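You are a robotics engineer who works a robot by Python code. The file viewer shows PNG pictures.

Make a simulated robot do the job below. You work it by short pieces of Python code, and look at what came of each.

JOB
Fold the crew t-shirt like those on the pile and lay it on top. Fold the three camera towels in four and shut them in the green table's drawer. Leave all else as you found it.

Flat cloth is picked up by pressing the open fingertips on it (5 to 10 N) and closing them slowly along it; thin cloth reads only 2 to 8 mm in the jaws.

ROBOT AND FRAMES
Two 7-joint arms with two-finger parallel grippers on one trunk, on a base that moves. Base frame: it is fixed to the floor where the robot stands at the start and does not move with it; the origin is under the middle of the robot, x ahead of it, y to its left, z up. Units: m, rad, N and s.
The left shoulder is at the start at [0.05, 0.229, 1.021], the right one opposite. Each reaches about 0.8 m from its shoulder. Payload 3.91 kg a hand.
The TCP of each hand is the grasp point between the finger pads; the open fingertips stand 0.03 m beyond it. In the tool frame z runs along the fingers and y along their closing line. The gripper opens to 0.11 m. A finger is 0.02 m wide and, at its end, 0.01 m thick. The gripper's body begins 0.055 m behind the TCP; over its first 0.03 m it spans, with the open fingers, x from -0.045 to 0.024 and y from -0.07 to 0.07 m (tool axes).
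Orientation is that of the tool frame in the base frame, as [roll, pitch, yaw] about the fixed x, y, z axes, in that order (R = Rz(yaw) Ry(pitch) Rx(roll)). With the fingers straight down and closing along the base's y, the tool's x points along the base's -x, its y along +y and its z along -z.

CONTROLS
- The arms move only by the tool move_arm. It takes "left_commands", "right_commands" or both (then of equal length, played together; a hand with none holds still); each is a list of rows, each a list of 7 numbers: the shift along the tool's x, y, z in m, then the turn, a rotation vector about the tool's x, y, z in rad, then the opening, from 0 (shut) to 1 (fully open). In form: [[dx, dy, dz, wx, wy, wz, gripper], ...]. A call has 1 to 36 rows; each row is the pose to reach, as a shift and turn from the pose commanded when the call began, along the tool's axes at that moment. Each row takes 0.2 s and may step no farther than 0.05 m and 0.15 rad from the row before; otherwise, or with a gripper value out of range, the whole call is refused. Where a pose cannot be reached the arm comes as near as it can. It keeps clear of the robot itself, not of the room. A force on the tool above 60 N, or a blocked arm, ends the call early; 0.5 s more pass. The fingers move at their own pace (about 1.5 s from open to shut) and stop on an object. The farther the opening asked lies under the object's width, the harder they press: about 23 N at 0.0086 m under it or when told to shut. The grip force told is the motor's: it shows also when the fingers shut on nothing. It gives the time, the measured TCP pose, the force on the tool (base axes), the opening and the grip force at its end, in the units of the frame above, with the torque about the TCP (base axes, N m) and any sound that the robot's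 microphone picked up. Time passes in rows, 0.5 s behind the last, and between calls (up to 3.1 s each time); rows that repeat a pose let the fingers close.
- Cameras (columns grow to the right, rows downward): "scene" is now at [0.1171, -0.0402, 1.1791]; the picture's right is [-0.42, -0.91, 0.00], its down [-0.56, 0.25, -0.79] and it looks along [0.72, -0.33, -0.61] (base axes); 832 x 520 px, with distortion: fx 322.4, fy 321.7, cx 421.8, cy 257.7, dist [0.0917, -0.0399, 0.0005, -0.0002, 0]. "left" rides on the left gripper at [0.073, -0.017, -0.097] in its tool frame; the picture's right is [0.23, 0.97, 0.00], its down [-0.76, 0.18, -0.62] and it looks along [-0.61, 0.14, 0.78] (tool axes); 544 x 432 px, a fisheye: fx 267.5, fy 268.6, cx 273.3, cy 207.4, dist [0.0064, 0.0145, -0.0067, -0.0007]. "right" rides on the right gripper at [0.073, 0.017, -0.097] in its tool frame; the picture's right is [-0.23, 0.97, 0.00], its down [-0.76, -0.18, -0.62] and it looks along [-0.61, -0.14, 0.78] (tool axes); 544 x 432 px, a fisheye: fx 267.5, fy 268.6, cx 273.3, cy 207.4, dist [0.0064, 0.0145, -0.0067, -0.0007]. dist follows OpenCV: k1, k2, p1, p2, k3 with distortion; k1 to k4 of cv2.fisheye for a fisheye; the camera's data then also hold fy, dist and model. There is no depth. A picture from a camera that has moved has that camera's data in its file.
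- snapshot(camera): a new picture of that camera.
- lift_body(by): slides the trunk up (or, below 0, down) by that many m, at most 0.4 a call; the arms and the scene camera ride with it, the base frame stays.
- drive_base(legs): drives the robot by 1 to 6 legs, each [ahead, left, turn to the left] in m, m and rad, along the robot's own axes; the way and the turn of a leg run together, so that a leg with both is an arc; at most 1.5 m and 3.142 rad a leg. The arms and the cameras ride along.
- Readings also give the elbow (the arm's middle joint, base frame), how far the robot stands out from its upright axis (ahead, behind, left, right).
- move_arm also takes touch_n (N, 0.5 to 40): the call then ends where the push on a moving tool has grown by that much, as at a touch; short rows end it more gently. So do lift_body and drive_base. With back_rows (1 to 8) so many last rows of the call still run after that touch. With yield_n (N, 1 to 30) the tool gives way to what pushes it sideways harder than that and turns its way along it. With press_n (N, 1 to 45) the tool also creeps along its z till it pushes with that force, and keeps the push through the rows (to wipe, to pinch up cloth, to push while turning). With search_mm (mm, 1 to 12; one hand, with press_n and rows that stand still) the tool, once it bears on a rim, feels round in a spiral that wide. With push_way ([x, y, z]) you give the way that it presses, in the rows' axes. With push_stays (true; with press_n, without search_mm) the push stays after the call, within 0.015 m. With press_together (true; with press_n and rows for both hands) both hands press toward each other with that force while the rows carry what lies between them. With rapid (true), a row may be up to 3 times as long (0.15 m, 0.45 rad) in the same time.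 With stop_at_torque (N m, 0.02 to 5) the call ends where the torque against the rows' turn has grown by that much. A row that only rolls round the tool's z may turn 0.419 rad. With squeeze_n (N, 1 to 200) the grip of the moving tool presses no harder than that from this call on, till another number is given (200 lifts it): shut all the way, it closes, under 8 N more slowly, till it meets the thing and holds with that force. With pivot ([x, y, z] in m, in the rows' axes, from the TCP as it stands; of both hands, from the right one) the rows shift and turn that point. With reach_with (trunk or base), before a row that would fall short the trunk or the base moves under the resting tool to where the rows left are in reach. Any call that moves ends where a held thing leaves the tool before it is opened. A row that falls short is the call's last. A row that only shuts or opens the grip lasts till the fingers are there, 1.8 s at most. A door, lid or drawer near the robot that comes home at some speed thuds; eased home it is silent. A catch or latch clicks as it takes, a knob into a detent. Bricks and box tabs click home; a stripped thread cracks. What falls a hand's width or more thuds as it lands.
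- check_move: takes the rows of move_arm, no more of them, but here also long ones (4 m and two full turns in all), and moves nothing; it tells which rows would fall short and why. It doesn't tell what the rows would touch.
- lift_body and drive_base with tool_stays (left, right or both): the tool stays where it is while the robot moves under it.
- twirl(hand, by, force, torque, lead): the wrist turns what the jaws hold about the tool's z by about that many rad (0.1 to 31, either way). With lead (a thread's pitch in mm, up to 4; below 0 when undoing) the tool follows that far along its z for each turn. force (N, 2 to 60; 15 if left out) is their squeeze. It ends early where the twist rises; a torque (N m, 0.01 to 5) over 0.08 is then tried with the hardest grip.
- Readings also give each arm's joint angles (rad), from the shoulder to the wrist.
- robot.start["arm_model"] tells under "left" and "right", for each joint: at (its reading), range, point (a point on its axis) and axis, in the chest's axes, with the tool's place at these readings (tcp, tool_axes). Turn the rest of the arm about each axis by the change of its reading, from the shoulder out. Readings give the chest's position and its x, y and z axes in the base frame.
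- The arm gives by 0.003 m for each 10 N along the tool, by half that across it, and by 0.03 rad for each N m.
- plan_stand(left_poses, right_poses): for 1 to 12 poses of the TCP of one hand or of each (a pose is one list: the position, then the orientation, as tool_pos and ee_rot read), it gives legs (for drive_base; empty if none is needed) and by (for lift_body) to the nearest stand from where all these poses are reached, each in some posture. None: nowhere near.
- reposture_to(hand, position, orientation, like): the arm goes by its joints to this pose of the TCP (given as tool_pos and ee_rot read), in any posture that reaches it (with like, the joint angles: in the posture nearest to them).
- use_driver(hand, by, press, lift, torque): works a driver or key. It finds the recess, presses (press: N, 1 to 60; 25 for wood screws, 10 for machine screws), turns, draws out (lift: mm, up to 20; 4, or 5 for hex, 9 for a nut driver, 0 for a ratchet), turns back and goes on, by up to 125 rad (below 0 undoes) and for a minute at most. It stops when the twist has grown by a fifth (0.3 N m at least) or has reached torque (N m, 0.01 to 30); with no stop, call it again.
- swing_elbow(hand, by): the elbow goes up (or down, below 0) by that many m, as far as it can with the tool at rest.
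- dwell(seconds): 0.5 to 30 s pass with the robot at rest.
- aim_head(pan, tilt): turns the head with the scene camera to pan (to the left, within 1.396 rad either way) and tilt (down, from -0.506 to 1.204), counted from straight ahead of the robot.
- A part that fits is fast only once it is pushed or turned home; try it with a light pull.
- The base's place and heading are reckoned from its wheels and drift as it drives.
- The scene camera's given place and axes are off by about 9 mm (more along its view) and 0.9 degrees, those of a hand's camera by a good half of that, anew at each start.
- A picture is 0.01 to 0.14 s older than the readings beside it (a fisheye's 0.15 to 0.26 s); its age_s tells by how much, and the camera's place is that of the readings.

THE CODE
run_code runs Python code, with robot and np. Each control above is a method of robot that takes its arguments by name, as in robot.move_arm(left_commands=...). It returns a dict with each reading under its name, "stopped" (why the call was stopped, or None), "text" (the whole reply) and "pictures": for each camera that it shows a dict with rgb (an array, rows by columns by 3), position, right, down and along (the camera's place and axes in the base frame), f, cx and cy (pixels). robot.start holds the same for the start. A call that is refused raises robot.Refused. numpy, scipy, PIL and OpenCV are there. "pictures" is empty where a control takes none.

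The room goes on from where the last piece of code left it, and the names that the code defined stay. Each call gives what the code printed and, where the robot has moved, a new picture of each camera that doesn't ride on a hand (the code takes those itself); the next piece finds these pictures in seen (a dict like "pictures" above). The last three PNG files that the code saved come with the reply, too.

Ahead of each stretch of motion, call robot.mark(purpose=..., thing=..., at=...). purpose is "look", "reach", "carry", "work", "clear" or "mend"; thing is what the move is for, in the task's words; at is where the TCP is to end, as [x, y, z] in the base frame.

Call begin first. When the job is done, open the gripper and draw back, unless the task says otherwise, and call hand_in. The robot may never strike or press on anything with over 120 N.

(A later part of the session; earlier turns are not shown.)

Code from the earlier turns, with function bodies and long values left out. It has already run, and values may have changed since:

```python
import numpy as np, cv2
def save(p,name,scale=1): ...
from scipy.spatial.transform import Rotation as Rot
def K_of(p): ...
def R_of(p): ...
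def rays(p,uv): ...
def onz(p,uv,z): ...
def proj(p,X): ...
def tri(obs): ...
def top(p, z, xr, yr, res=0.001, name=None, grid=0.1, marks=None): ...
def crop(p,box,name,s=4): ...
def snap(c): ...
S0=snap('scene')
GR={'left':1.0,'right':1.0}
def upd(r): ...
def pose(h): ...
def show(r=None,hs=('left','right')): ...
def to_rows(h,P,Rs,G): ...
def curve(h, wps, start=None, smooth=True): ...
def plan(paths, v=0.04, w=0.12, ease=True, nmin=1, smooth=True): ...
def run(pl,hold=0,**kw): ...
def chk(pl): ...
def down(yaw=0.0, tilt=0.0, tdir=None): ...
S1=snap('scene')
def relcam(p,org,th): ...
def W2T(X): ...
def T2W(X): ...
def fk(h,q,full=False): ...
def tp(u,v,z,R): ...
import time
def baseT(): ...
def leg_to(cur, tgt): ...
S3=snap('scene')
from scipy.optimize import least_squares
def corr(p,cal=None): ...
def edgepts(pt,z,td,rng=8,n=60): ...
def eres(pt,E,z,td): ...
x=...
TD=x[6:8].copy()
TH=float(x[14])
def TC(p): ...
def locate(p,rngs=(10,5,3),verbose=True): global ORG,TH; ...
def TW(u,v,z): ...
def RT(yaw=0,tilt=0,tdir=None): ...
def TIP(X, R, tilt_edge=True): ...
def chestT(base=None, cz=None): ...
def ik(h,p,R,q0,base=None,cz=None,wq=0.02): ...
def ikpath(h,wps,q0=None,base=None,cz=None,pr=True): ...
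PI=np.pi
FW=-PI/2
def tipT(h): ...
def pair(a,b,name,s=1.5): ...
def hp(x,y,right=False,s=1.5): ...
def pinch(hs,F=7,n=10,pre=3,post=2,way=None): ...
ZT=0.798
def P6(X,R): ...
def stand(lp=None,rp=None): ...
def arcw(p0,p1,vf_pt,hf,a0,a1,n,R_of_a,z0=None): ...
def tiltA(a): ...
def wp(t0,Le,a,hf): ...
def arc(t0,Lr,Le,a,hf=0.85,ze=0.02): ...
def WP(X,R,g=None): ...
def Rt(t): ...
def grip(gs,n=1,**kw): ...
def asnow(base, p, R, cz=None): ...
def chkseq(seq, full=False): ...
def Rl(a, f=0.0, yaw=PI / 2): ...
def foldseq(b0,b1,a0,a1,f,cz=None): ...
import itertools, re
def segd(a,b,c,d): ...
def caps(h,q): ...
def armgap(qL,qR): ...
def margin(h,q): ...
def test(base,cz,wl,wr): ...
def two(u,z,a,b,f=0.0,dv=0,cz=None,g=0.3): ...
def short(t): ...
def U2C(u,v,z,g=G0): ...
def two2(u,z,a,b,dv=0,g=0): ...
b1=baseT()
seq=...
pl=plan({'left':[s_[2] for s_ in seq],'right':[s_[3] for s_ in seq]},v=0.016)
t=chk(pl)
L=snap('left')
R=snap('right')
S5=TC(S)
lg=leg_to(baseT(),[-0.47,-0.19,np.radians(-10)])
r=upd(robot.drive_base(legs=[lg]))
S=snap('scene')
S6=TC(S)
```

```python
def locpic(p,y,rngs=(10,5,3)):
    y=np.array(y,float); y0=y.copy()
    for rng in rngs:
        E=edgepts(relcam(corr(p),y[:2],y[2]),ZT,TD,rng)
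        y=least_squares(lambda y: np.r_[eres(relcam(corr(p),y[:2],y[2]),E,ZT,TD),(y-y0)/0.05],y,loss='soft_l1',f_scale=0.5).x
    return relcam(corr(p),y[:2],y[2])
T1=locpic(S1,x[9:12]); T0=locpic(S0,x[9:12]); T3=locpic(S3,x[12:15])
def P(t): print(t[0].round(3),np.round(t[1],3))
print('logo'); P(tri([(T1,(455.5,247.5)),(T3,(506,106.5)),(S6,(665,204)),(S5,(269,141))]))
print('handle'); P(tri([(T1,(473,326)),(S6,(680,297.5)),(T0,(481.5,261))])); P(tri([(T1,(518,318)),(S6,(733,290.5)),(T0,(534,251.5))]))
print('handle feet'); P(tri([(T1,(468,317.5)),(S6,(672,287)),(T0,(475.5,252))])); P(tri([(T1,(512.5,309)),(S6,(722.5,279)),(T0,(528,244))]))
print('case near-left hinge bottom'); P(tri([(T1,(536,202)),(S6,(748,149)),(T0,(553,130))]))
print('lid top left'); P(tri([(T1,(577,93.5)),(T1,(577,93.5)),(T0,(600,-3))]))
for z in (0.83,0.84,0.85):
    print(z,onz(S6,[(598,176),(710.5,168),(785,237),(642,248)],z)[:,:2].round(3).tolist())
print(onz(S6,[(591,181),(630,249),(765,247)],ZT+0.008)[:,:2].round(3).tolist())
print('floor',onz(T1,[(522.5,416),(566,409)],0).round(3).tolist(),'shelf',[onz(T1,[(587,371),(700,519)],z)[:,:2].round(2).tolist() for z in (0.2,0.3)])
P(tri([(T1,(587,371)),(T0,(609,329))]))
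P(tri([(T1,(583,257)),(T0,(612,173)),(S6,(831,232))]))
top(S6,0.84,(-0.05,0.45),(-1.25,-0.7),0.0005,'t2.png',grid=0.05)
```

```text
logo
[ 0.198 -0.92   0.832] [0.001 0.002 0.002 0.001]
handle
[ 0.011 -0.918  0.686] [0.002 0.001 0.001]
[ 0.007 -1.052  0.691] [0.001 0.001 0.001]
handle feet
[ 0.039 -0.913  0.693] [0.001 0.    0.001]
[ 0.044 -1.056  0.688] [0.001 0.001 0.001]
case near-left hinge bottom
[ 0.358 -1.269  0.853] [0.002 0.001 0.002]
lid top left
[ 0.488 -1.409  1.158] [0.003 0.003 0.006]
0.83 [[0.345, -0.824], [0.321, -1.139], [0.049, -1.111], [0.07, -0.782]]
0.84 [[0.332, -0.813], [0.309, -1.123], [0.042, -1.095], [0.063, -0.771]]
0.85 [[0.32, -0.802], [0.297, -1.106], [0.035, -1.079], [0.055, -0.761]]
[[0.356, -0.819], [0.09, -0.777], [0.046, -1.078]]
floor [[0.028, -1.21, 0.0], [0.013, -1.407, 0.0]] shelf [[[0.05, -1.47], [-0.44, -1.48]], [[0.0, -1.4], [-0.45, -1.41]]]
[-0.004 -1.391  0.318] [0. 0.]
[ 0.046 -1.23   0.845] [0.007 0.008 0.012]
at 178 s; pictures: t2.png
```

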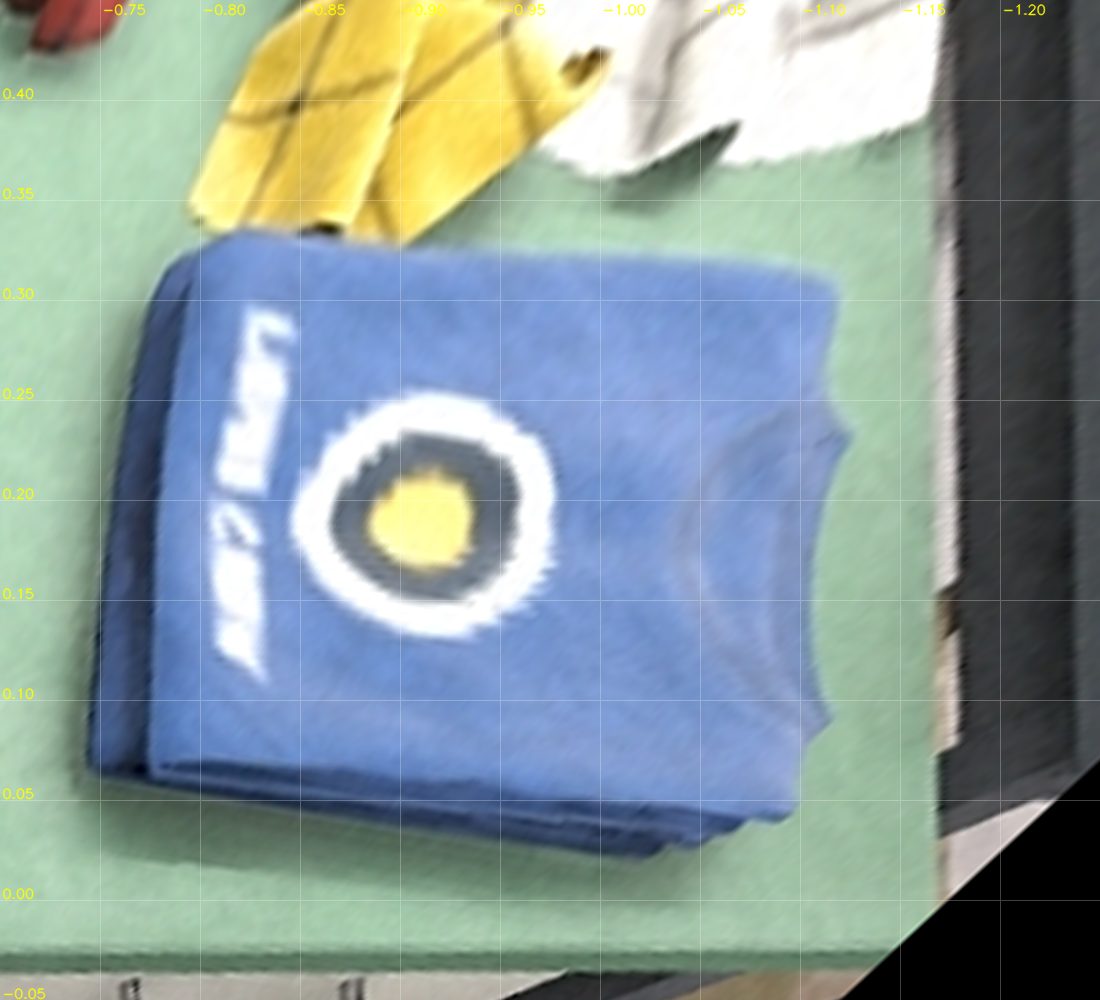

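```python
d=rays(T1,[(577,93.5),(536,202),(548,195)]); o=T1['position']
print('lid top if v=-1.29', (o+d[0]*(-1.29-o[1])/d[0][1]).round(3))
print(onz(T1,[(632,226),(683,250),(831,416)],0.8).round(2), onz(S5,[(292,63),(477,43)],0.8).round(2))
PSI=np.radians(-94.5); PC=np.array([0.197,-0.96]); ZP=0.832
ax=np.array([np.cos(PSI),np.sin(PSI)]); lt=np.array([-ax[1],ax[0]])   # ax: toward the collar end; lt: toward the far side
def Rk(a,psi,yaw,f=0.0): return Rot.from_euler('z',TH+psi)*Rot.from_euler('y',a)*down(yaw,f,FW)
HW=0.098
def pk(c,z,a,psi,b,yl,yr,g=0,cz=None,fl=0.0,fr=0.0):
    l=np.array([-np.sin(psi),np.cos(psi)]); c=np.array(c)
    return (b,cz,WP([*(c+HW*l),z],Rk(a,psi,yl,fl),g),WP([*(c-HW*l),z],Rk(a,psi,yr,fr),g))
def packseq(yl,yr,b2,aend=0.45):
    b=baseT(); cv=-0.17
    return [pk([0.135,cv],ZT+0.06,-0.4,0,b,yl,yr),pk([0.135,cv],ZT+0.012,-0.4,0,b,yl,yr),pk([0.0,cv],ZT+0.012,-0.4,0,b,yl,yr),pk([-0.075,cv],ZT+0.03,-0.75,0,b,yl,yr),pk([-0.02,cv],ZT-0.0,-0.75,0,b,yl,yr),
      pk([0.05,cv-0.03],ZT+0.2,-0.3,0,b,yl,yr),pk([0.04,cv-0.08],ZT+0.36,0,np.radians(-45),b,yl,yr),
      pk(PC-0.175*ax,ZP+0.32,0,PSI,b2,yl,yr),pk(PC-0.03*ax,ZP+0.17,0.25,PSI,b2,yl,yr),pk(PC+0.135*ax,ZP+0.03,aend,PSI,b2,yl,yr),pk(PC+0.21*ax,ZP+0.05,0,PSI,b2,yl,yr)]
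for yl,yr in [(-PI/2,PI/2),(PI/2,PI/2)]:
    for b2 in [(-0.30,-0.95,-25),(-0.30,-0.85,-35),(-0.28,-0.75,-45),(-0.25,-0.65,-55),(-0.25,-0.8,-45)]:
        print(round(yl,1),round(yr,1),b2,short(chkseq(packseq(yl,yr,[b2[0],b2[1],np.radians(b2[2])]))))
```

```text
lid top if v=-1.29 [ 0.325 -1.29   1.198]
[[ 0.2  -1.54  0.8 ]
 [ 0.05 -1.59  0.8 ]
 [-0.43 -1.43  0.8 ]] [[-0.01 -1.66  0.8 ]
 [-0.95 -1.52  0.8 ]]
-1.6 1.6 (-0.3, -0.95, -25) left : row 4, 5, 6, 10, 11 (row 4: joint 5, 7 at its end (1 is at the shoulder) | right : row 8, 9, 10, 11 (row 8: joint 7 at its end (1 is at the shoulder)
-1.6 1.6 (-0.3, -0.85, -35) left : row 4, 5, 6, 10, 11 (row 4: joint 5, 7 at its end (1 is at the shoulder) | right : row 8, 9 (row 8: joint 2 at its end (1 is at the shoulder)
-1.6 1.6 (-0.28, -0.75, -45) left : row 4, 5, 6, 10, 11 (row 4: joint 5, 7 at its end (1 is at the shoulder) | right : row 8, 9 (row 8: joint 2 at its end (1 is at the shoulder)
-1.6 1.6 (-0.25, -0.65, -55) left : row 4, 5, 6, 10, 11 (row 4: joint 5, 7 at its end (1 is at the shoulder) | right : row 8, 10, 11 (row 8: joint 2 at its end (1 is at the shoulder)
-1.6 1.6 (-0.25, -0.8, -45) left : row 4, 5, 6, 10, 11 (row 4: joint 5, 7 at its end (1 is at the shoulder) | right : row 8, 9 (row 8: joint 2 at its end (1 is at the shoulder)
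1.6 1.6 (-0.3, -0.95, -25) left : row 4, 5, 8, 9, 10, 11 (row 4: joint 3, 5 at its end (1 is at the shoulder) | right : row 8, 9, 10, 11 (row 8: joint 7 at its end (1 is at the shoulder)
1.6 1.6 (-0.3, -0.85, -35) left : row 4, 5, 10, 11 (row 4: joint 3, 5 at its end (1 is at the shoulder) | right : row 8, 9 (row 8: joint 2 at its end (1 is at the shoulder)
1.6 1.6 (-0.28, -0.75, -45) left : row 4, 5, 10, 11 (row 4: joint 3, 5 at its end (1 is at the shoulder) | right : row 8, 9 (row 8: joint 2 at its end (1 is at the shoulder)
1.6 1.6 (-0.25, -0.65, -55) left : row 4, 5, 10, 11 (row 4: joint 3, 5 at its end (1 is at the shoulder) | right : row 8, 10, 11 (row 8: joint 2 at its end (1 is at the shoulder)
1.6 1.6 (-0.25, -0.8, -45) left : row 4, 5, 10, 11 (row 4: joint 3, 5 at its end (1 is at the shoulder) | right : row 8, 9 (row 8: joint 2 at its end (1 is at the shoulder)
at 178 s; pictures: scene
```

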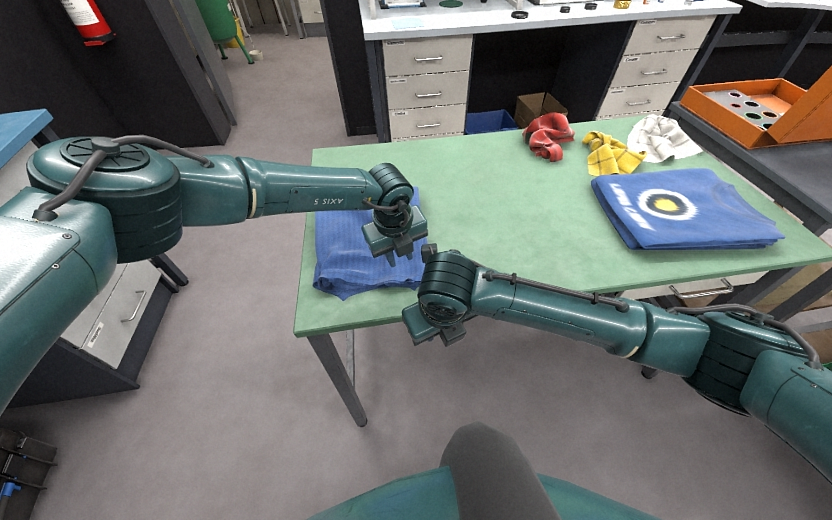

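```python
qLf=np.array([1.2,0.6,-1.6,1.4,1.1,-1.3,-1.5])
def test2(base,cz,wl,wr,ql=None,qr=None):
    qL,eL,_=ik('left',wl[0],wl[1],qLf if ql is None else ql,base,cz); qR,eR,_=ik('right',wr[0],wr[1],np.array([0.8,0.5,-1.2,1.5,1.0,-1.4,0.5]) if qr is None else qr,base,cz)
    return max(eL,eR),min(margin('left',qL),margin('right',qR)),armgap(qL,qR),qL,qR
res=[]
t0=time.time()
for u0,v0,hd,cz,f in itertools.product([-0.23,-0.3],[-0.65,-0.75,-0.85,-0.95],[-15,-25,-35,-45],[1.26,1.18],[0.0,0.3]):
    b=[u0,v0,np.radians(hd)]; out=[]
    for c_,z,a in [(PC-0.175*ax,ZP+0.32,0.35),(PC+0.135*ax,ZP+0.03,0.4),(PC+0.21*ax,ZP+0.05,0.0)]:
        s_=pk(c_,z,a,PSI,b,-PI/2,PI/2,fl=-f,fr=-f); o_=test2(b,cz,s_[2],s_[3]); out.append(o_)
        if o_[0]>0.002: break
    else: res.append((round(min(o_[1] for o_ in out),2),round(min(o_[2] for o_ in out),3),u0,v0,hd,cz,f,[o_[3].round(1).tolist() for o_ in out[:2]],[o_[4].round(1).tolist() for o_ in out[:2]]))
res.sort(reverse=True)
for x_ in res[:14]: print(x_)
print(time.time()-t0, W2T(T2W([0,0,0])+Rk(0.4,PSI,PI/2,-0.3).apply([0,0,1])).round(2))
```

```text
(np.float64(0.07), np.float64(0.033), -0.23, -0.85, -35, 1.26, 0.3, [[2.1, 1.1, -1.8, 2.0, 1.5, -1.9, -1.8], [1.2, -0.1, -1.7, 0.6, 1.1, -1.5, -1.8]], [[1.7, -0.3, -1.3, 1.7, 1.4, -1.4, 1.6], [0.7, 0.5, -1.1, 1.8, 1.0, -1.2, 0.6]])
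(np.float64(0.04), np.float64(0.041), -0.23, -0.85, -35, 1.18, 0.0, [[2.4, 0.9, -2.2, 1.7, 1.9, -1.9, -2.0], [1.4, -0.2, -1.6, 0.3, 1.3, -1.7, -2.1]], [[2.0, -0.4, -1.3, 1.3, 2.0, -1.4, 1.2], [0.9, 0.4, -1.1, 1.7, 1.3, -1.6, 0.6]])
(np.float64(0.04), np.float64(0.039), -0.23, -0.85, -35, 1.18, 0.3, [[2.3, 1.0, -1.9, 1.9, 1.7, -2.0, -1.9], [1.4, -0.0, -1.7, 0.9, 1.2, -1.7, -1.8]], [[1.8, -0.4, -1.2, 1.6, 1.5, -1.5, 1.5], [0.8, 0.5, -1.1, 2.0, 1.1, -1.3, 0.7]])
(np.float64(0.04), np.float64(0.032), -0.3, -0.85, -35, 1.18, 0.3, [[2.2, 1.0, -1.9, 1.7, 1.5, -1.9, -2.1], [1.4, -0.2, -1.7, 0.4, 1.1, -1.6, -2.1]], [[2.2, -0.4, -1.6, 1.3, 2.1, -1.1, 1.2], [0.9, 0.4, -1.1, 1.7, 1.1, -1.3, 0.6]])
(np.float64(0.04), np.float64(0.028), -0.23, -0.95, -15, 1.26, 0.3, [[1.8, 0.9, -1.5, 1.9, 1.3, -1.9, -2.1], [1.2, -0.3, -1.8, 0.7, 1.0, -1.5, -1.9]], [[1.6, -0.4, -1.3, 1.6, 1.2, -1.6, 1.8], [0.5, 0.7, -1.1, 2.1, 0.7, -1.2, 1.1]])
(np.float64(0.03), np.float64(0.023), -0.23, -0.95, -15, 1.18, 0.3, [[2.0, 0.8, -1.6, 1.8, 1.5, -2.0, -2.2], [1.4, -0.2, -1.7, 0.9, 1.1, -1.7, -1.9]], [[2.0, -0.3, -1.3, 1.5, 1.6, -1.4, 1.8], [0.6, 0.7, -1.1, 2.3, 0.8, -1.4, 1.2]])
(np.float64(0.03), np.float64(0.015), -0.23, -0.85, -45, 1.18, 0.3, [[2.9, 1.1, -2.5, 2.1, 1.7, -1.9, -1.9], [1.4, 0.3, -1.7, 1.2, 1.2, -1.8, -1.6]], [[2.5, -0.4, -1.6, 1.5, 2.3, -0.9, 1.1], [0.8, 0.3, -1.1, 1.8, 1.1, -1.4, 0.6]])
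7.469446182250977 [ 0.32  0.35 -0.88]
at 178 s; pictures: none, as the robot has not moved
```

```python
b=baseT(); cv=-0.17
tgt=WP([0.11,-0.04,ZT+0.14],Rk(-0.4,0,-PI/2))
q,e,_=ik('left',tgt[0],tgt[1],np.array([1.2,0.6,-1.6,1.4,1.1,-1.3,-0.3])); print(q.round(2),e)
for s_ in packseq(-PI/2,PI/2,b)[:7]:
    q2,e,_=ik('left',s_[2][0],s_[2][1],q); print(q2.round(2),round(e,3))
pl=plan({'left':[WP([0.09,-0.13,ZT+0.15],pose('left')[1])],'right':[WP([-0.03,-0.33,ZT+0.09],Rk(-0.2,0,PI*0.85))]},v=0.04)
print(chk(pl))
r=run(pl); show(r)
r=upd(robot.reposture_to(hand='left',position=[float(a) for a in tgt[0]],orientation=[float(a) for a in tgt[1].as_euler('xyz')],like=[float(a) for a in q])); show(r)
```

```text
[ 1.29  0.82 -1.58  1.64  1.   -1.18 -0.46] 3.230387155982552e-05
[ 1.18  0.63 -1.62  1.35  0.94 -1.03 -0.47] 0.0
[ 1.11  0.56 -1.64  1.22  0.9  -0.93 -0.47] 0.0
[ 1.02  0.77 -1.71  1.79  0.6  -1.11 -0.07] 0.0
[ 0.82  0.82 -1.83  2.1  -0.09 -1.39  0.32] 0.0
[ 0.83  0.77 -1.77  1.88 -0.04 -1.22  0.28] 0.0
[ 1.4   0.74 -1.53  1.81  1.14 -1.43 -0.31] 0.0
[ 1.73  0.26 -1.45  0.96  1.61 -1.79 -1.48] 0.0
every row is in reach
t 179.7 stopped: None base [0.2529, 0.4052, -0.314] chest [0.2509, 0.4058, 1.2641]
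  left [0.8258, 0.3884, 0.978] [3.042, -0.169, 0.145] F [0.5, -0.1, 0.0] gap 0.0278 gf 0.0 q [1.611, 0.545, -1.953, 1.466, -1.658, 1.089, 1.422]
  right [0.6778, 0.2075, 0.9175] [-3.051, -0.175, -0.626] F [-0.3, -0.2, 0.0] gap 0.0272 gf 0.1 q [0.792, 0.328, -1.072, 1.639, 0.693, -1.63, -1.81]
t 183.5 stopped: None base [0.2529, 0.4052, -0.314] chest [0.2508, 0.4058, 1.2636]
  left [0.8531, 0.4746, 0.9652] [2.745, 0.0, 1.422] F [0.2, 0.1, 0.3] gap 0.0278 gf 0.1 q [1.265, 0.827, -1.534, 1.637, 0.995, -1.194, -0.48]
  right [0.6774, 0.2076, 0.9176] [-3.051, -0.176, -0.625] F [-0.1, 0.0, 0.0] gap 0.0272 gf 0.0 q [0.785, 0.326, -1.063, 1.642, 0.684, -1.637, -1.815]
at 184 s; pictures: scene
```

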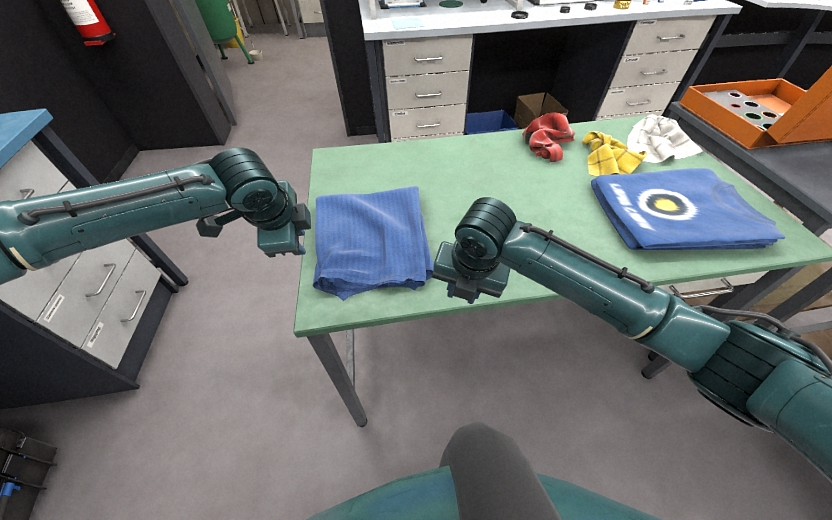

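```python
S=snap('scene'); locate(S)
top(TC(S),ZT+0.008,(-0.05,0.5),(-0.45,0.05),0.0006,'t.png',grid=0.05)
def packseq2(bA,bB,f=0.2,aend=0.45):
    b=baseT(); cv=-0.165; yl,yr=-PI/2,PI/2
    return [pk([0.135,cv],ZT+0.06,-0.4,0,b,yl,yr),pk([0.135,cv],ZT+0.012,-0.4,0,b,yl,yr),pk([0.0,cv],ZT+0.012,-0.4,0,b,yl,yr),pk([-0.075,cv],ZT+0.03,-0.75,0,b,yl,yr),pk([-0.02,cv],ZT-0.0,-0.75,0,b,yl,yr),
      pk([0.05,cv-0.03],ZT+0.2,-0.3,0,b,yl,yr),pk([0.04,cv-0.08],ZT+0.37,0,np.radians(-45),b,yl,yr),
      pk(PC-0.175*ax,ZP+0.33,0.1,PSI,bA,yl,yr,fl=-f,fr=-f),pk(PC-0.05*ax,ZP+0.18,0.25,PSI,bA,yl,yr,fl=-f,fr=-f),pk(PC-0.05*ax,ZP+0.18,0.25,PSI,bB,yl,yr,fl=-f,fr=-f),pk(PC+0.135*ax,ZP+0.03,aend,PSI,bB,yl,yr,fl=-f,fr=-f),pk(PC+0.21*ax,ZP+0.05,0,PSI,bB,yl,yr,fl=-f,fr=-f)]
for bA,bB in [((-0.27,-0.58,-40),(-0.25,-0.85,-40)),((-0.27,-0.62,-35),(-0.25,-0.88,-35)),((-0.27,-0.52,-45),(-0.25,-0.78,-45))]:
    A_=[bA[0],bA[1],np.radians(bA[2])]; B_=[bB[0],bB[1],np.radians(bB[2])]
    print(bA,bB,short(chkseq(packseq2(A_,B_))))
```

```text
edges [53, 40, 27, 49] res 0.44 baseT [-0.485 -0.196 -0.166] -> [-0.485 -0.195 -0.167]
(-0.27, -0.58, -40) (-0.25, -0.85, -40) left : row 9 (row 9: the arm is stretched
(-0.27, -0.62, -35) (-0.25, -0.88, -35) left : row 9 (row 9: the arm is stretched
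(-0.27, -0.52, -45) (-0.25, -0.78, -45) left : row 9, 10, 11, 12 (row 9: joint 4 at its end (1 is at the shoulder)
at 184 s; pictures: scene, t.png
```

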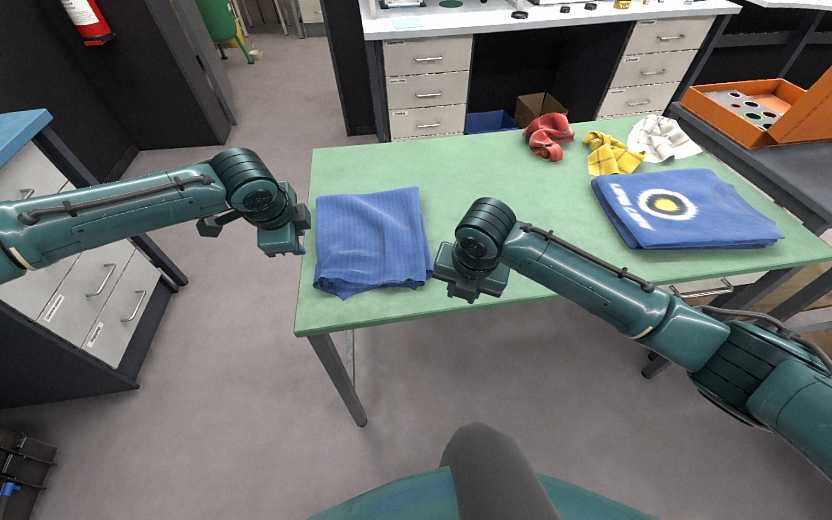

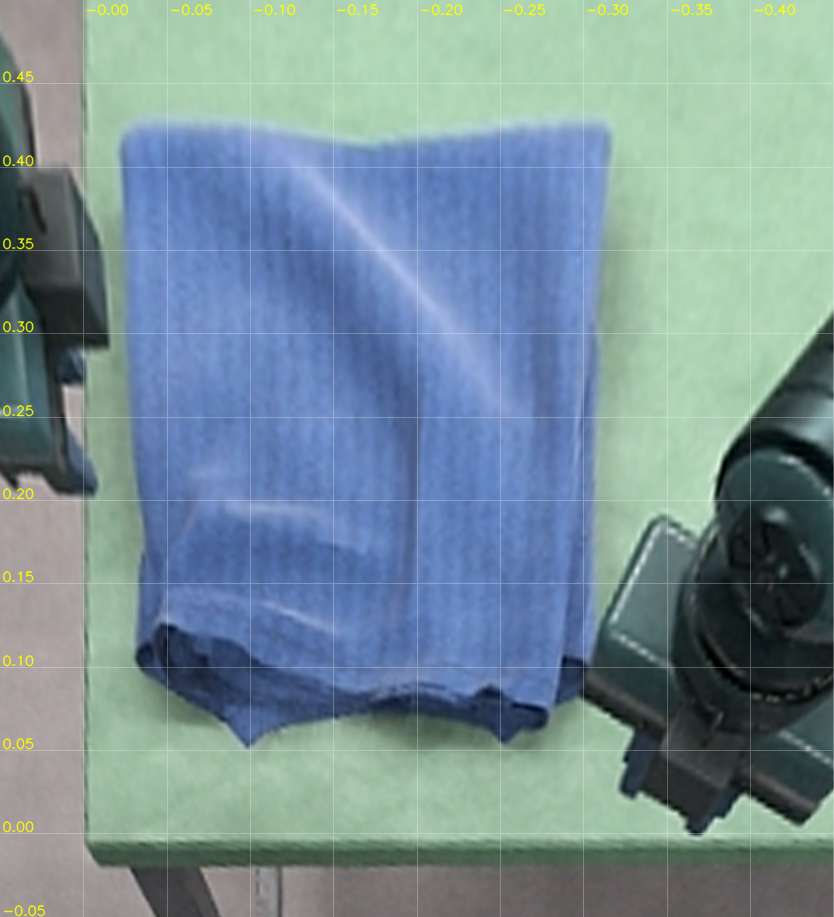

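```python
cv=-0.166; HW=0.095; yl,yr=-PI/2,PI/2; b=baseT()
def both(seq,**kw): return plan({'left':[s_[2] for s_ in seq],'right':[s_[3] for s_ in seq]},**kw)
robot.mark(purpose='reach',thing='folded crew t-shirt, open end',at=list(pk([0.135,cv],ZT+0.015,-0.25,0,b,yl,yr)[2][0]))
pl=both([pk([0.13,cv],ZT+0.085,-0.25,0,b,yl,yr,g=0.05),pk([0.135,cv],ZT+0.035,-0.25,0,b,yl,yr,g=0.05)],v=0.035); print(chk(pl)); r=run(pl)
pl=both([pk([0.135,cv],ZT+0.002,-0.25,0,b,yl,yr,g=0.05)],v=0.005,ease=False); r=run(pl,touch_n=2.5); show(r); tL,tR=tipT('left'),tipT('right'); print(tL,tR)
robot.mark(purpose='work',thing='folded crew t-shirt: slide its open end over the edge',at=list(pk([0.012,cv],ZT+0.012,-0.25,0,b,yl,yr)[2][0]))
pl=both([pk([0.012,cv],tL[2],-0.25,0,b,yl,yr,g=0.05)],v=0.012); 
for h in pl:
    P_,R_,G_=pl[h]; pl[h]=(np.vstack([pose(h)[0],pose(h)[0],P_]),[R_[0]]*2+R_,np.r_[G_[0],G_[0],G_])
r=run(pl,press_n=3); show(r); print(tipT('left'),tipT('right'))
S=snap('scene'); top(TC(S),ZT+0.008,(-0.15,0.4),(-0.45,0.05),0.0006,'t.png',grid=0.05)
pair(snap('left'),snap('right'),'h.png')
```

```text
right hand would fall short: row 11, 12 (row 11: joint 2 at its end (1 is at the shoulder); short by 0.004 m and 0.0 rad; the last pose is in reach with the trunk moved by -0.05 m; with reach_with the robot looks for a place from which the rows are in reach)
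t 187.5 stopped: None base [0.2529, 0.4052, -0.314] chest [0.2509, 0.4058, 1.2638]
  left [0.8762, 0.4378, 0.8721] [2.887, -0.002, 1.422] F [0.3, -0.2, 0.6] gap 0.0047 gf 0.1 q [1.148, 0.553, -1.534, 1.175, 1.093, -1.098, -0.667]
  right [0.8455, 0.249, 0.8809] [-2.892, -0.002, -1.723] F [-0.1, 0.0, 0.1] gap 0.0047 gf 0.0 q [1.166, -0.386, -0.955, 0.124, 0.668, -1.051, -1.19]
[ 0.13406523 -0.07170766  0.84306708] [ 0.13124776 -0.26310994  0.85182966]
t 188.4 stopped: None base [0.2529, 0.4052, -0.314] chest [0.2509, 0.4057, 1.2638]
  left [0.8762, 0.4379, 0.87] [2.887, -0.002, 1.422] F [0.1, 0.0, 0.3] gap 0.0047 gf 0.1 q [1.145, 0.552, -1.534, 1.169, 1.091, -1.094, -0.667]
  right [0.8446, 0.2489, 0.8777] [-2.892, 0.0, -1.723] F [-0.5, -0.4, 0.1] gap 0.0047 gf 0.0 q [1.159, -0.382, -0.955, 0.126, 0.665, -1.045, -1.189]
[ 0.13405056 -0.07160874  0.84096708] [ 0.13037245 -0.26328274  0.84862961]
at 188 s; pictures: scene, t.png, h.png
```

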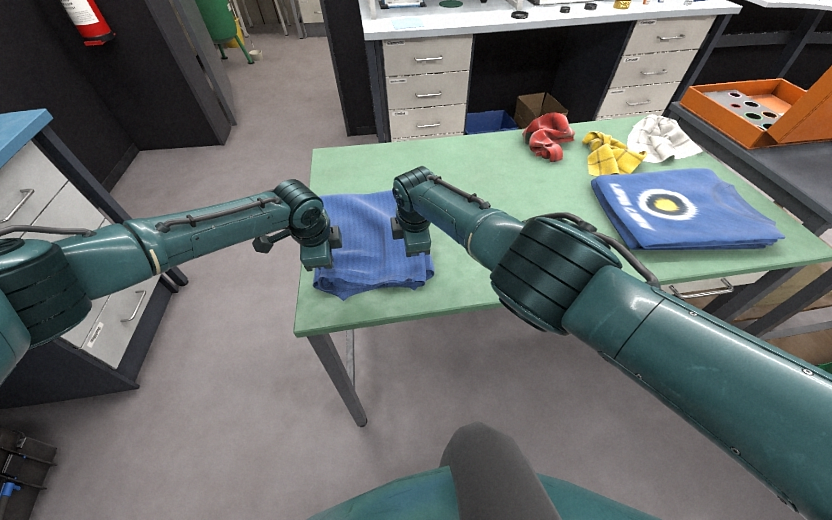

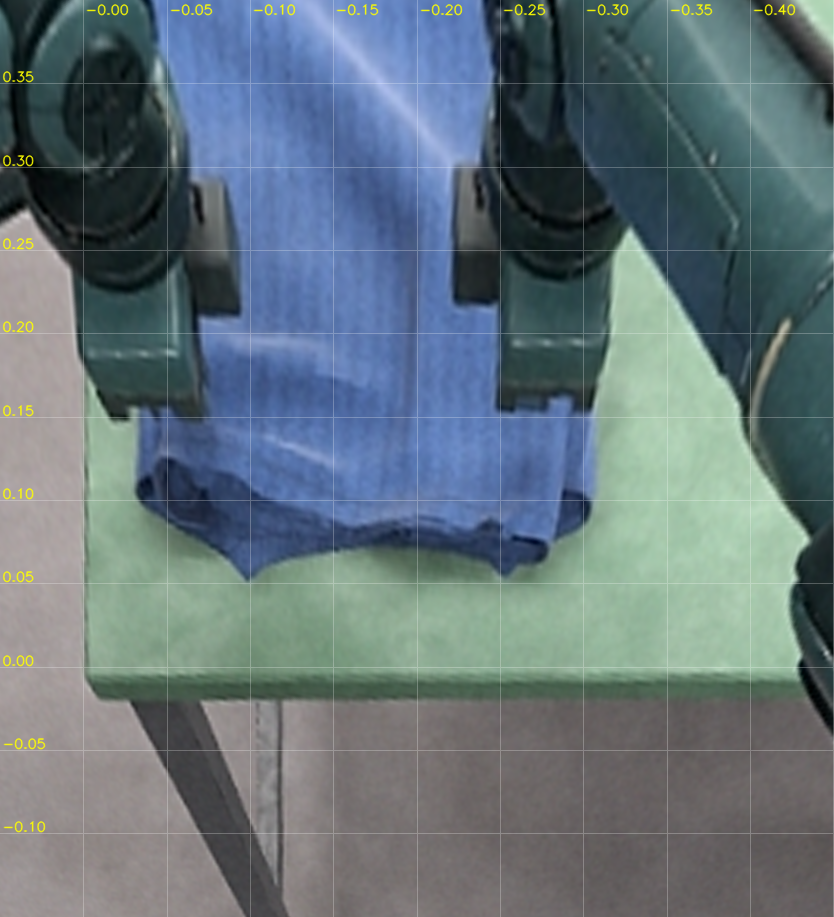

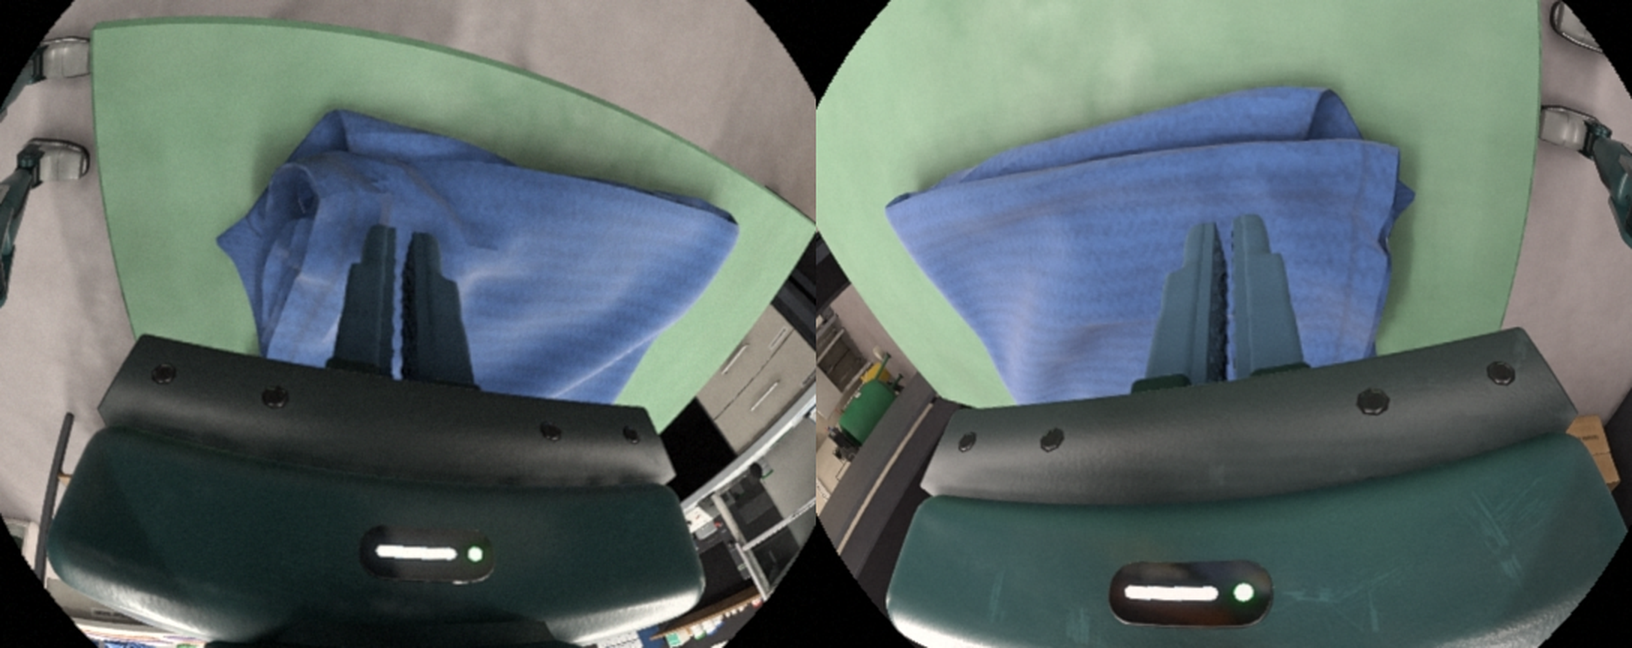

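```python
print(r['text'][:60],'...',r['text'][-400:])
def go(pl,hold=0,check=True,**kw):
    if check:
        t=chk(pl)
        if not t.startswith('every'): raise RuntimeError(t)
    r=run(pl,hold=hold,**kw)
    for h in pl:
        e=np.linalg.norm(pose(h)[0]-pl[h][0][-1])
        if e>0.006 and not r['stopped']: print('NOTE',h,'ends %.3f from its aim'%e)
    return r
def prehold(pl,n=2):
    out={}
    for h,(P_,R_,G_) in pl.items(): out[h]=(np.vstack([pose(h)[0]]*n+[P_]),[pose(h)[1]]*n+list(R_),np.r_[[GR[h]]*n,G_])
    return out
robot.mark(purpose='reach',thing='folded crew t-shirt, open end',at=list(pk([0.135,cv],ZT+0.015,-0.45,0,b,yl,yr)[2][0]))
r=go(both([pk([0.137,cv],ZT+0.035,-0.45,0,b,yl,yr,g=0.05)],v=0.02,w=0.07))
r=go(both([pk([0.137,cv],ZT+0.002,-0.45,0,b,yl,yr,g=0.05)],v=0.005,ease=False),touch_n=2.5); show(r); tL,tR=tipT('left'),tipT('right'); print(tL,tR)
```

```text
t: 188.4
left_tool_pos: [0.8762, 0.4379, 0.87]
left_ee_rot:  ... eft joints allow a turn about the tool's z of: [2.443, -4.712]
right joints allow a turn about the tool's z of: [0.0, 0.0]
trunk travel left (down, up): [-0.484, 0.019]
robot x, y, heading: [0.2529, 0.4052, -0.314]
stands out: [0.66, 0.3, 0.44, 0.3]
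chest position: [0.2509, 0.4057, 1.2638]
chest axes: [[0.9504, -0.311, 0.0], [0.311, 0.9504, 0.0], [0.0, -0.0001, 1.0]]
head pan, tilt: [0.002, 0.852]
STOPPED stopped in row 7 (right hand): the force on the tool changed by as much as was asked; the commanded pose now lies on the row's line, as far along as the tool got
t 191.5 stopped: stopped in row 7 (right hand): the force on the tool changed by as much as was asked; the commanded pose now lies on the row's line, as far along as the tool got base [0.2529, 0.4052, -0.314] chest [0.2503, 0.406, 1.263]
  left [0.8735, 0.4384, 0.8388] [2.693, 0.002, 1.428] F [0.4, 0.3, 1.1] gap 0.0045 gf 0.1 q [1.061, 0.579, -1.576, 1.255, 0.798, -0.937, -0.435]
  right [0.8466, 0.2512, 0.8387] [-2.69, -0.005, -1.714] F [-0.2, -0.6, 1.3] gap 0.0045 gf 0.0 q [0.974, -0.22, -1.127, 0.487, 0.531, -0.92, -0.941]
[ 0.13676185 -0.07155285  0.8117683 ] [ 0.13769564 -0.26075965  0.81170774]
at 192 s; pictures: scene
```

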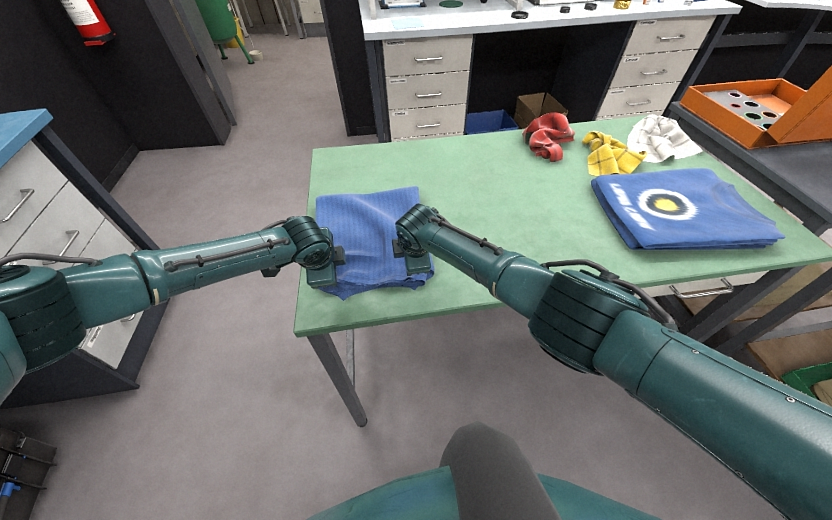

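```python
robot.mark(purpose='work',thing='folded crew t-shirt: slide its open end over the edge',at=list(pk([0.017,cv],ZT+0.012,-0.45,0,b,yl,yr)[2][0]))
r=go(both([pk([0.135,cv],tL[2]-0.001,-0.45,0,b,yl,yr,g=0.05),pk([0.017,cv],tL[2]-0.001,-0.45,0,b,yl,yr,g=0.05)],v=0.014)); show(r); print(tipT('left'),tipT('right'))
S=snap('scene'); top(TC(S),ZT+0.008,(-0.15,0.4),(-0.45,0.05),0.0006,'t.png',grid=0.05)
L=snap('left'); R=snap('right'); pair(L,R,'h.png')
```

```text
t 193.9 stopped: None base [0.2529, 0.4052, -0.314] chest [0.2505, 0.4059, 1.2626]
  left [0.7551, 0.4576, 0.8386] [2.69, 0.004, 1.419] F [1.2, -0.2, 2.8] gap 0.0045 gf 0.0 q [0.96, 0.777, -1.625, 1.765, 0.538, -1.107, -0.101]
  right [0.7266, 0.2693, 0.8379] [-2.69, 0.007, -1.723] F [0.9, -0.2, 2.4] gap 0.0043 gf 0.1 q [0.709, 0.136, -1.206, 1.353, 0.339, -1.265, -0.607]
[ 0.01690648 -0.0701007   0.81160762] [ 0.01633899 -0.26025285  0.81090806]
at 194 s; pictures: scene, t.png, h.png
```

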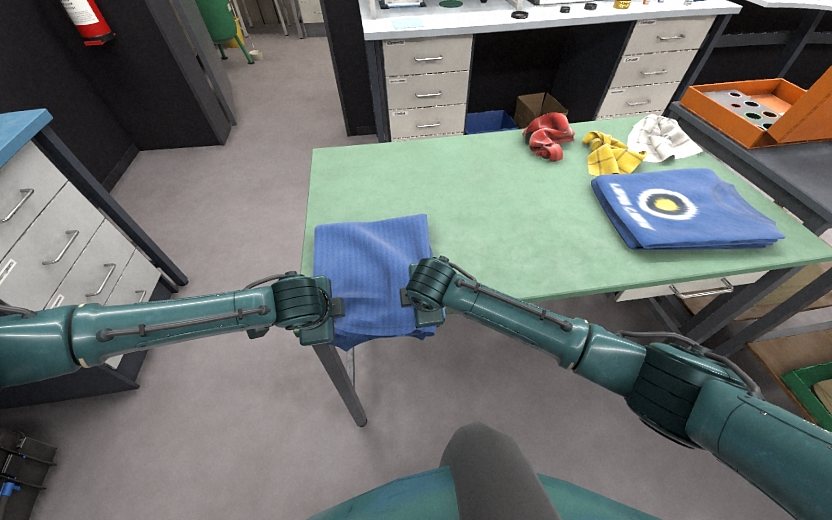

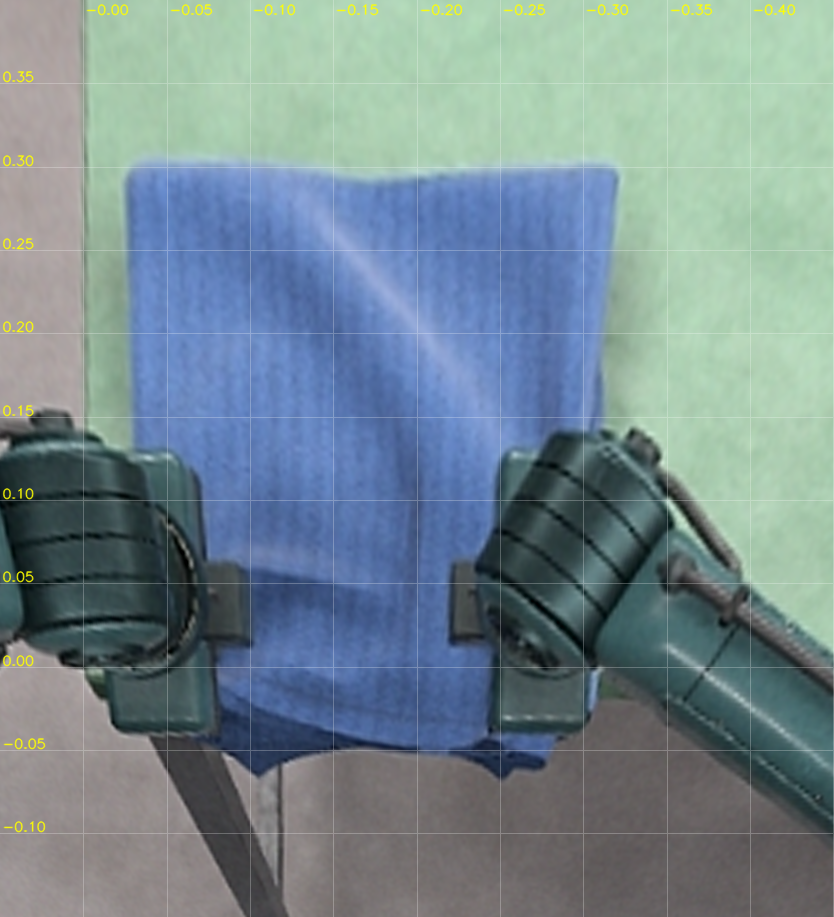

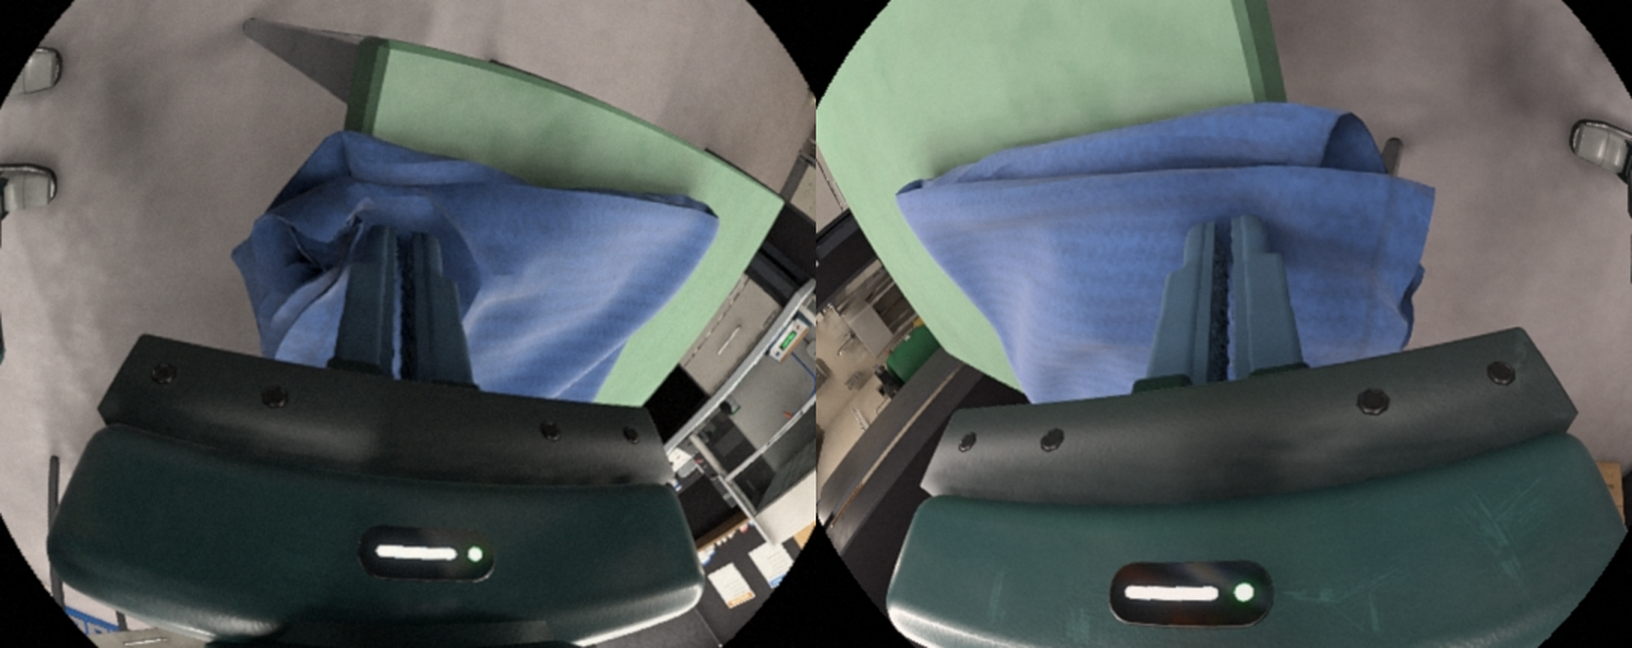

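```python
HW=0.09; cv=-0.172
robot.mark(purpose='reach',thing='folded crew t-shirt, both corners of the open end',at=list(pk([-0.007,cv],ZT+0.008,-0.9,0,b,yl,yr)[2][0]))
seq=[pk([0.015,-0.166],ZT+0.05,-0.47,0,b,yl,yr,g=0.1),pk([-0.035,cv],ZT+0.085,-0.7,0,b,yl,yr,g=0.6),pk([-0.08,cv],ZT+0.045,-0.85,0,b,yl,yr,g=0.95),pk([-0.062,cv],ZT+0.008,-0.9,0,b,yl,yr,g=0.95),pk([-0.010,cv],ZT+0.006,-0.9,0,b,yl,yr,g=0.95)]
r=go(both(seq,v=0.022)); show(r)
L=snap('left'); R=snap('right'); pair(L,R,'h.png')
```

```text
t 197.5 stopped: None base [0.2529, 0.4052, -0.314] chest [0.2508, 0.4059, 1.2634]
  left [0.7166, 0.4509, 0.8216] [2.244, -0.005, 1.421] F [0.1, 0.1, 0.3] gap 0.1047 gf 0.0 q [0.785, 0.716, -1.778, 1.829, -0.223, -1.281, 0.356]
  right [0.6903, 0.2727, 0.8216] [-2.243, -0.002, -1.719] F [-0.1, -0.1, 0.1] gap 0.105 gf 0.1 q [0.548, 0.26, -1.395, 1.524, -0.304, -1.094, -0.178]
at 198 s; pictures: scene, h.png
```

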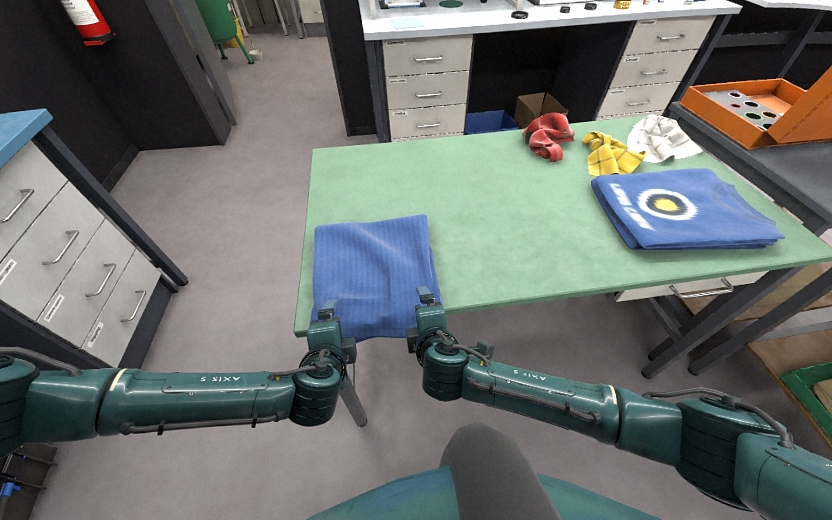

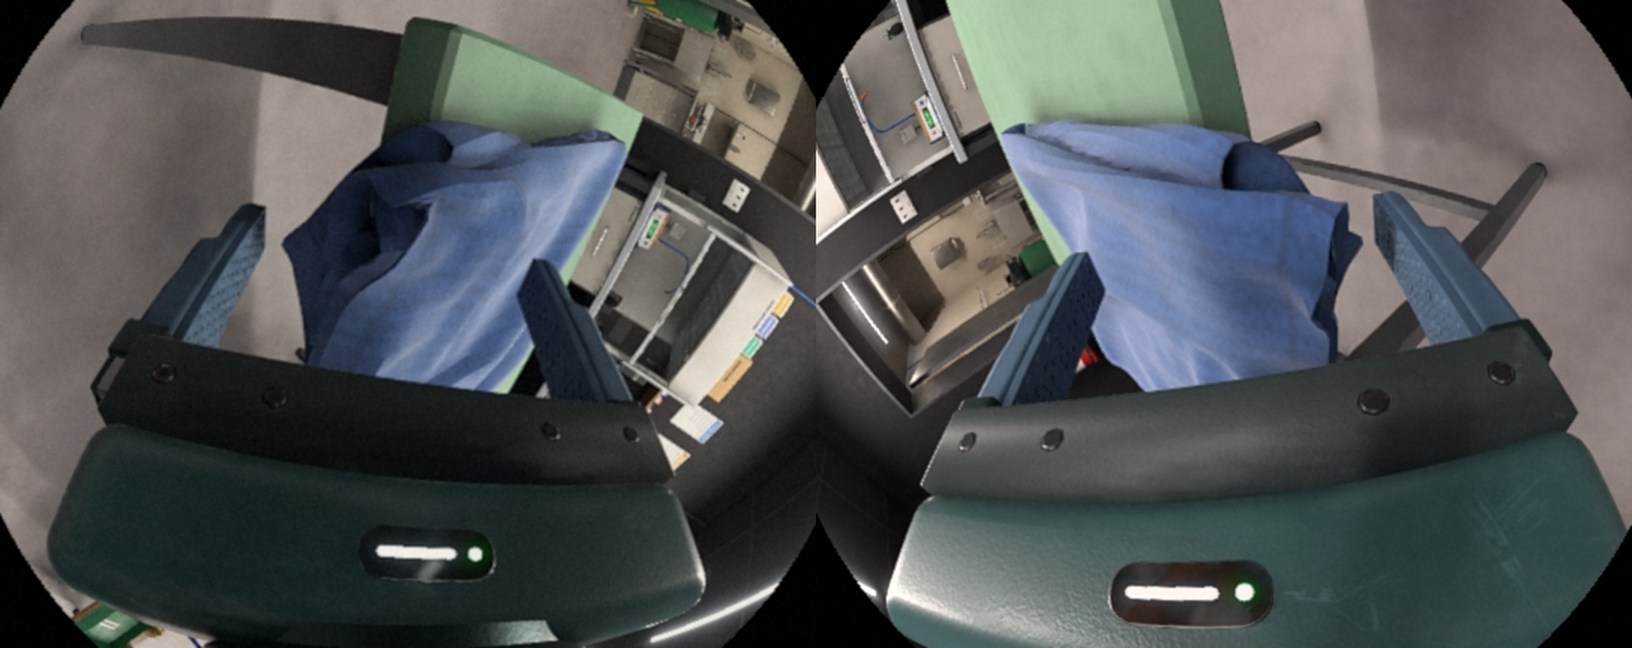

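```python
seq=[pk([-0.026,cv],ZT+0.002,-1.2,0,b,yl,yr,g=0.95),pk([-0.005,cv],ZT+0.002,-1.2,0,b,yl,yr,g=0.95)]
r=go(both(seq,v=0.012,w=0.08)); show(r)
L=snap('left'); R=snap('right'); pair(L,R,'h0.png')
seq=[pk([-0.004,cv],ZT+0.006,-1.2,0,b,yl,yr,g=0.45),pk([-0.005,cv],ZT+0.013,-1.2,0,b,yl,yr,g=0.0)]
r=go(both(seq,v=0.002,ease=False),hold=3); show(r)
L=snap('left'); R=snap('right'); pair(L,R,'h.png')
```

```text
t 199.4 stopped: None base [0.2529, 0.4052, -0.314] chest [0.2508, 0.4059, 1.2629]
  left [0.7169, 0.4517, 0.8109] [1.943, 0.0, 1.422] F [0.1, 0.3, 0.2] gap 0.1047 gf 0.1 q [0.672, 0.637, -1.817, 1.665, -0.62, -1.393, 0.548]
  right [0.691, 0.2733, 0.8109] [-1.944, 0.0, -1.719] F [0.1, -0.1, -0.1] gap 0.105 gf 0.1 q [0.478, 0.236, -1.464, 1.379, -0.792, -1.028, 0.166]
t 201.2 stopped: None base [0.2529, 0.4052, -0.314] chest [0.2508, 0.4059, 1.2626]
  left [0.7165, 0.4507, 0.8212] [1.946, 0.0, 1.424] F [-1.3, 0.1, -0.9] gap 0.009 gf 23.2 q [0.698, 0.649, -1.831, 1.71, -0.597, -1.415, 0.531]
  right [0.6902, 0.2721, 0.8216] [-1.937, -0.001, -1.719] F [0.3, -0.1, 0.1] gap 0.007 gf 19.4 q [0.48, 0.251, -1.457, 1.426, -0.78, -1.045, 0.134]
at 201 s; pictures: scene, h0.png, h.png
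```

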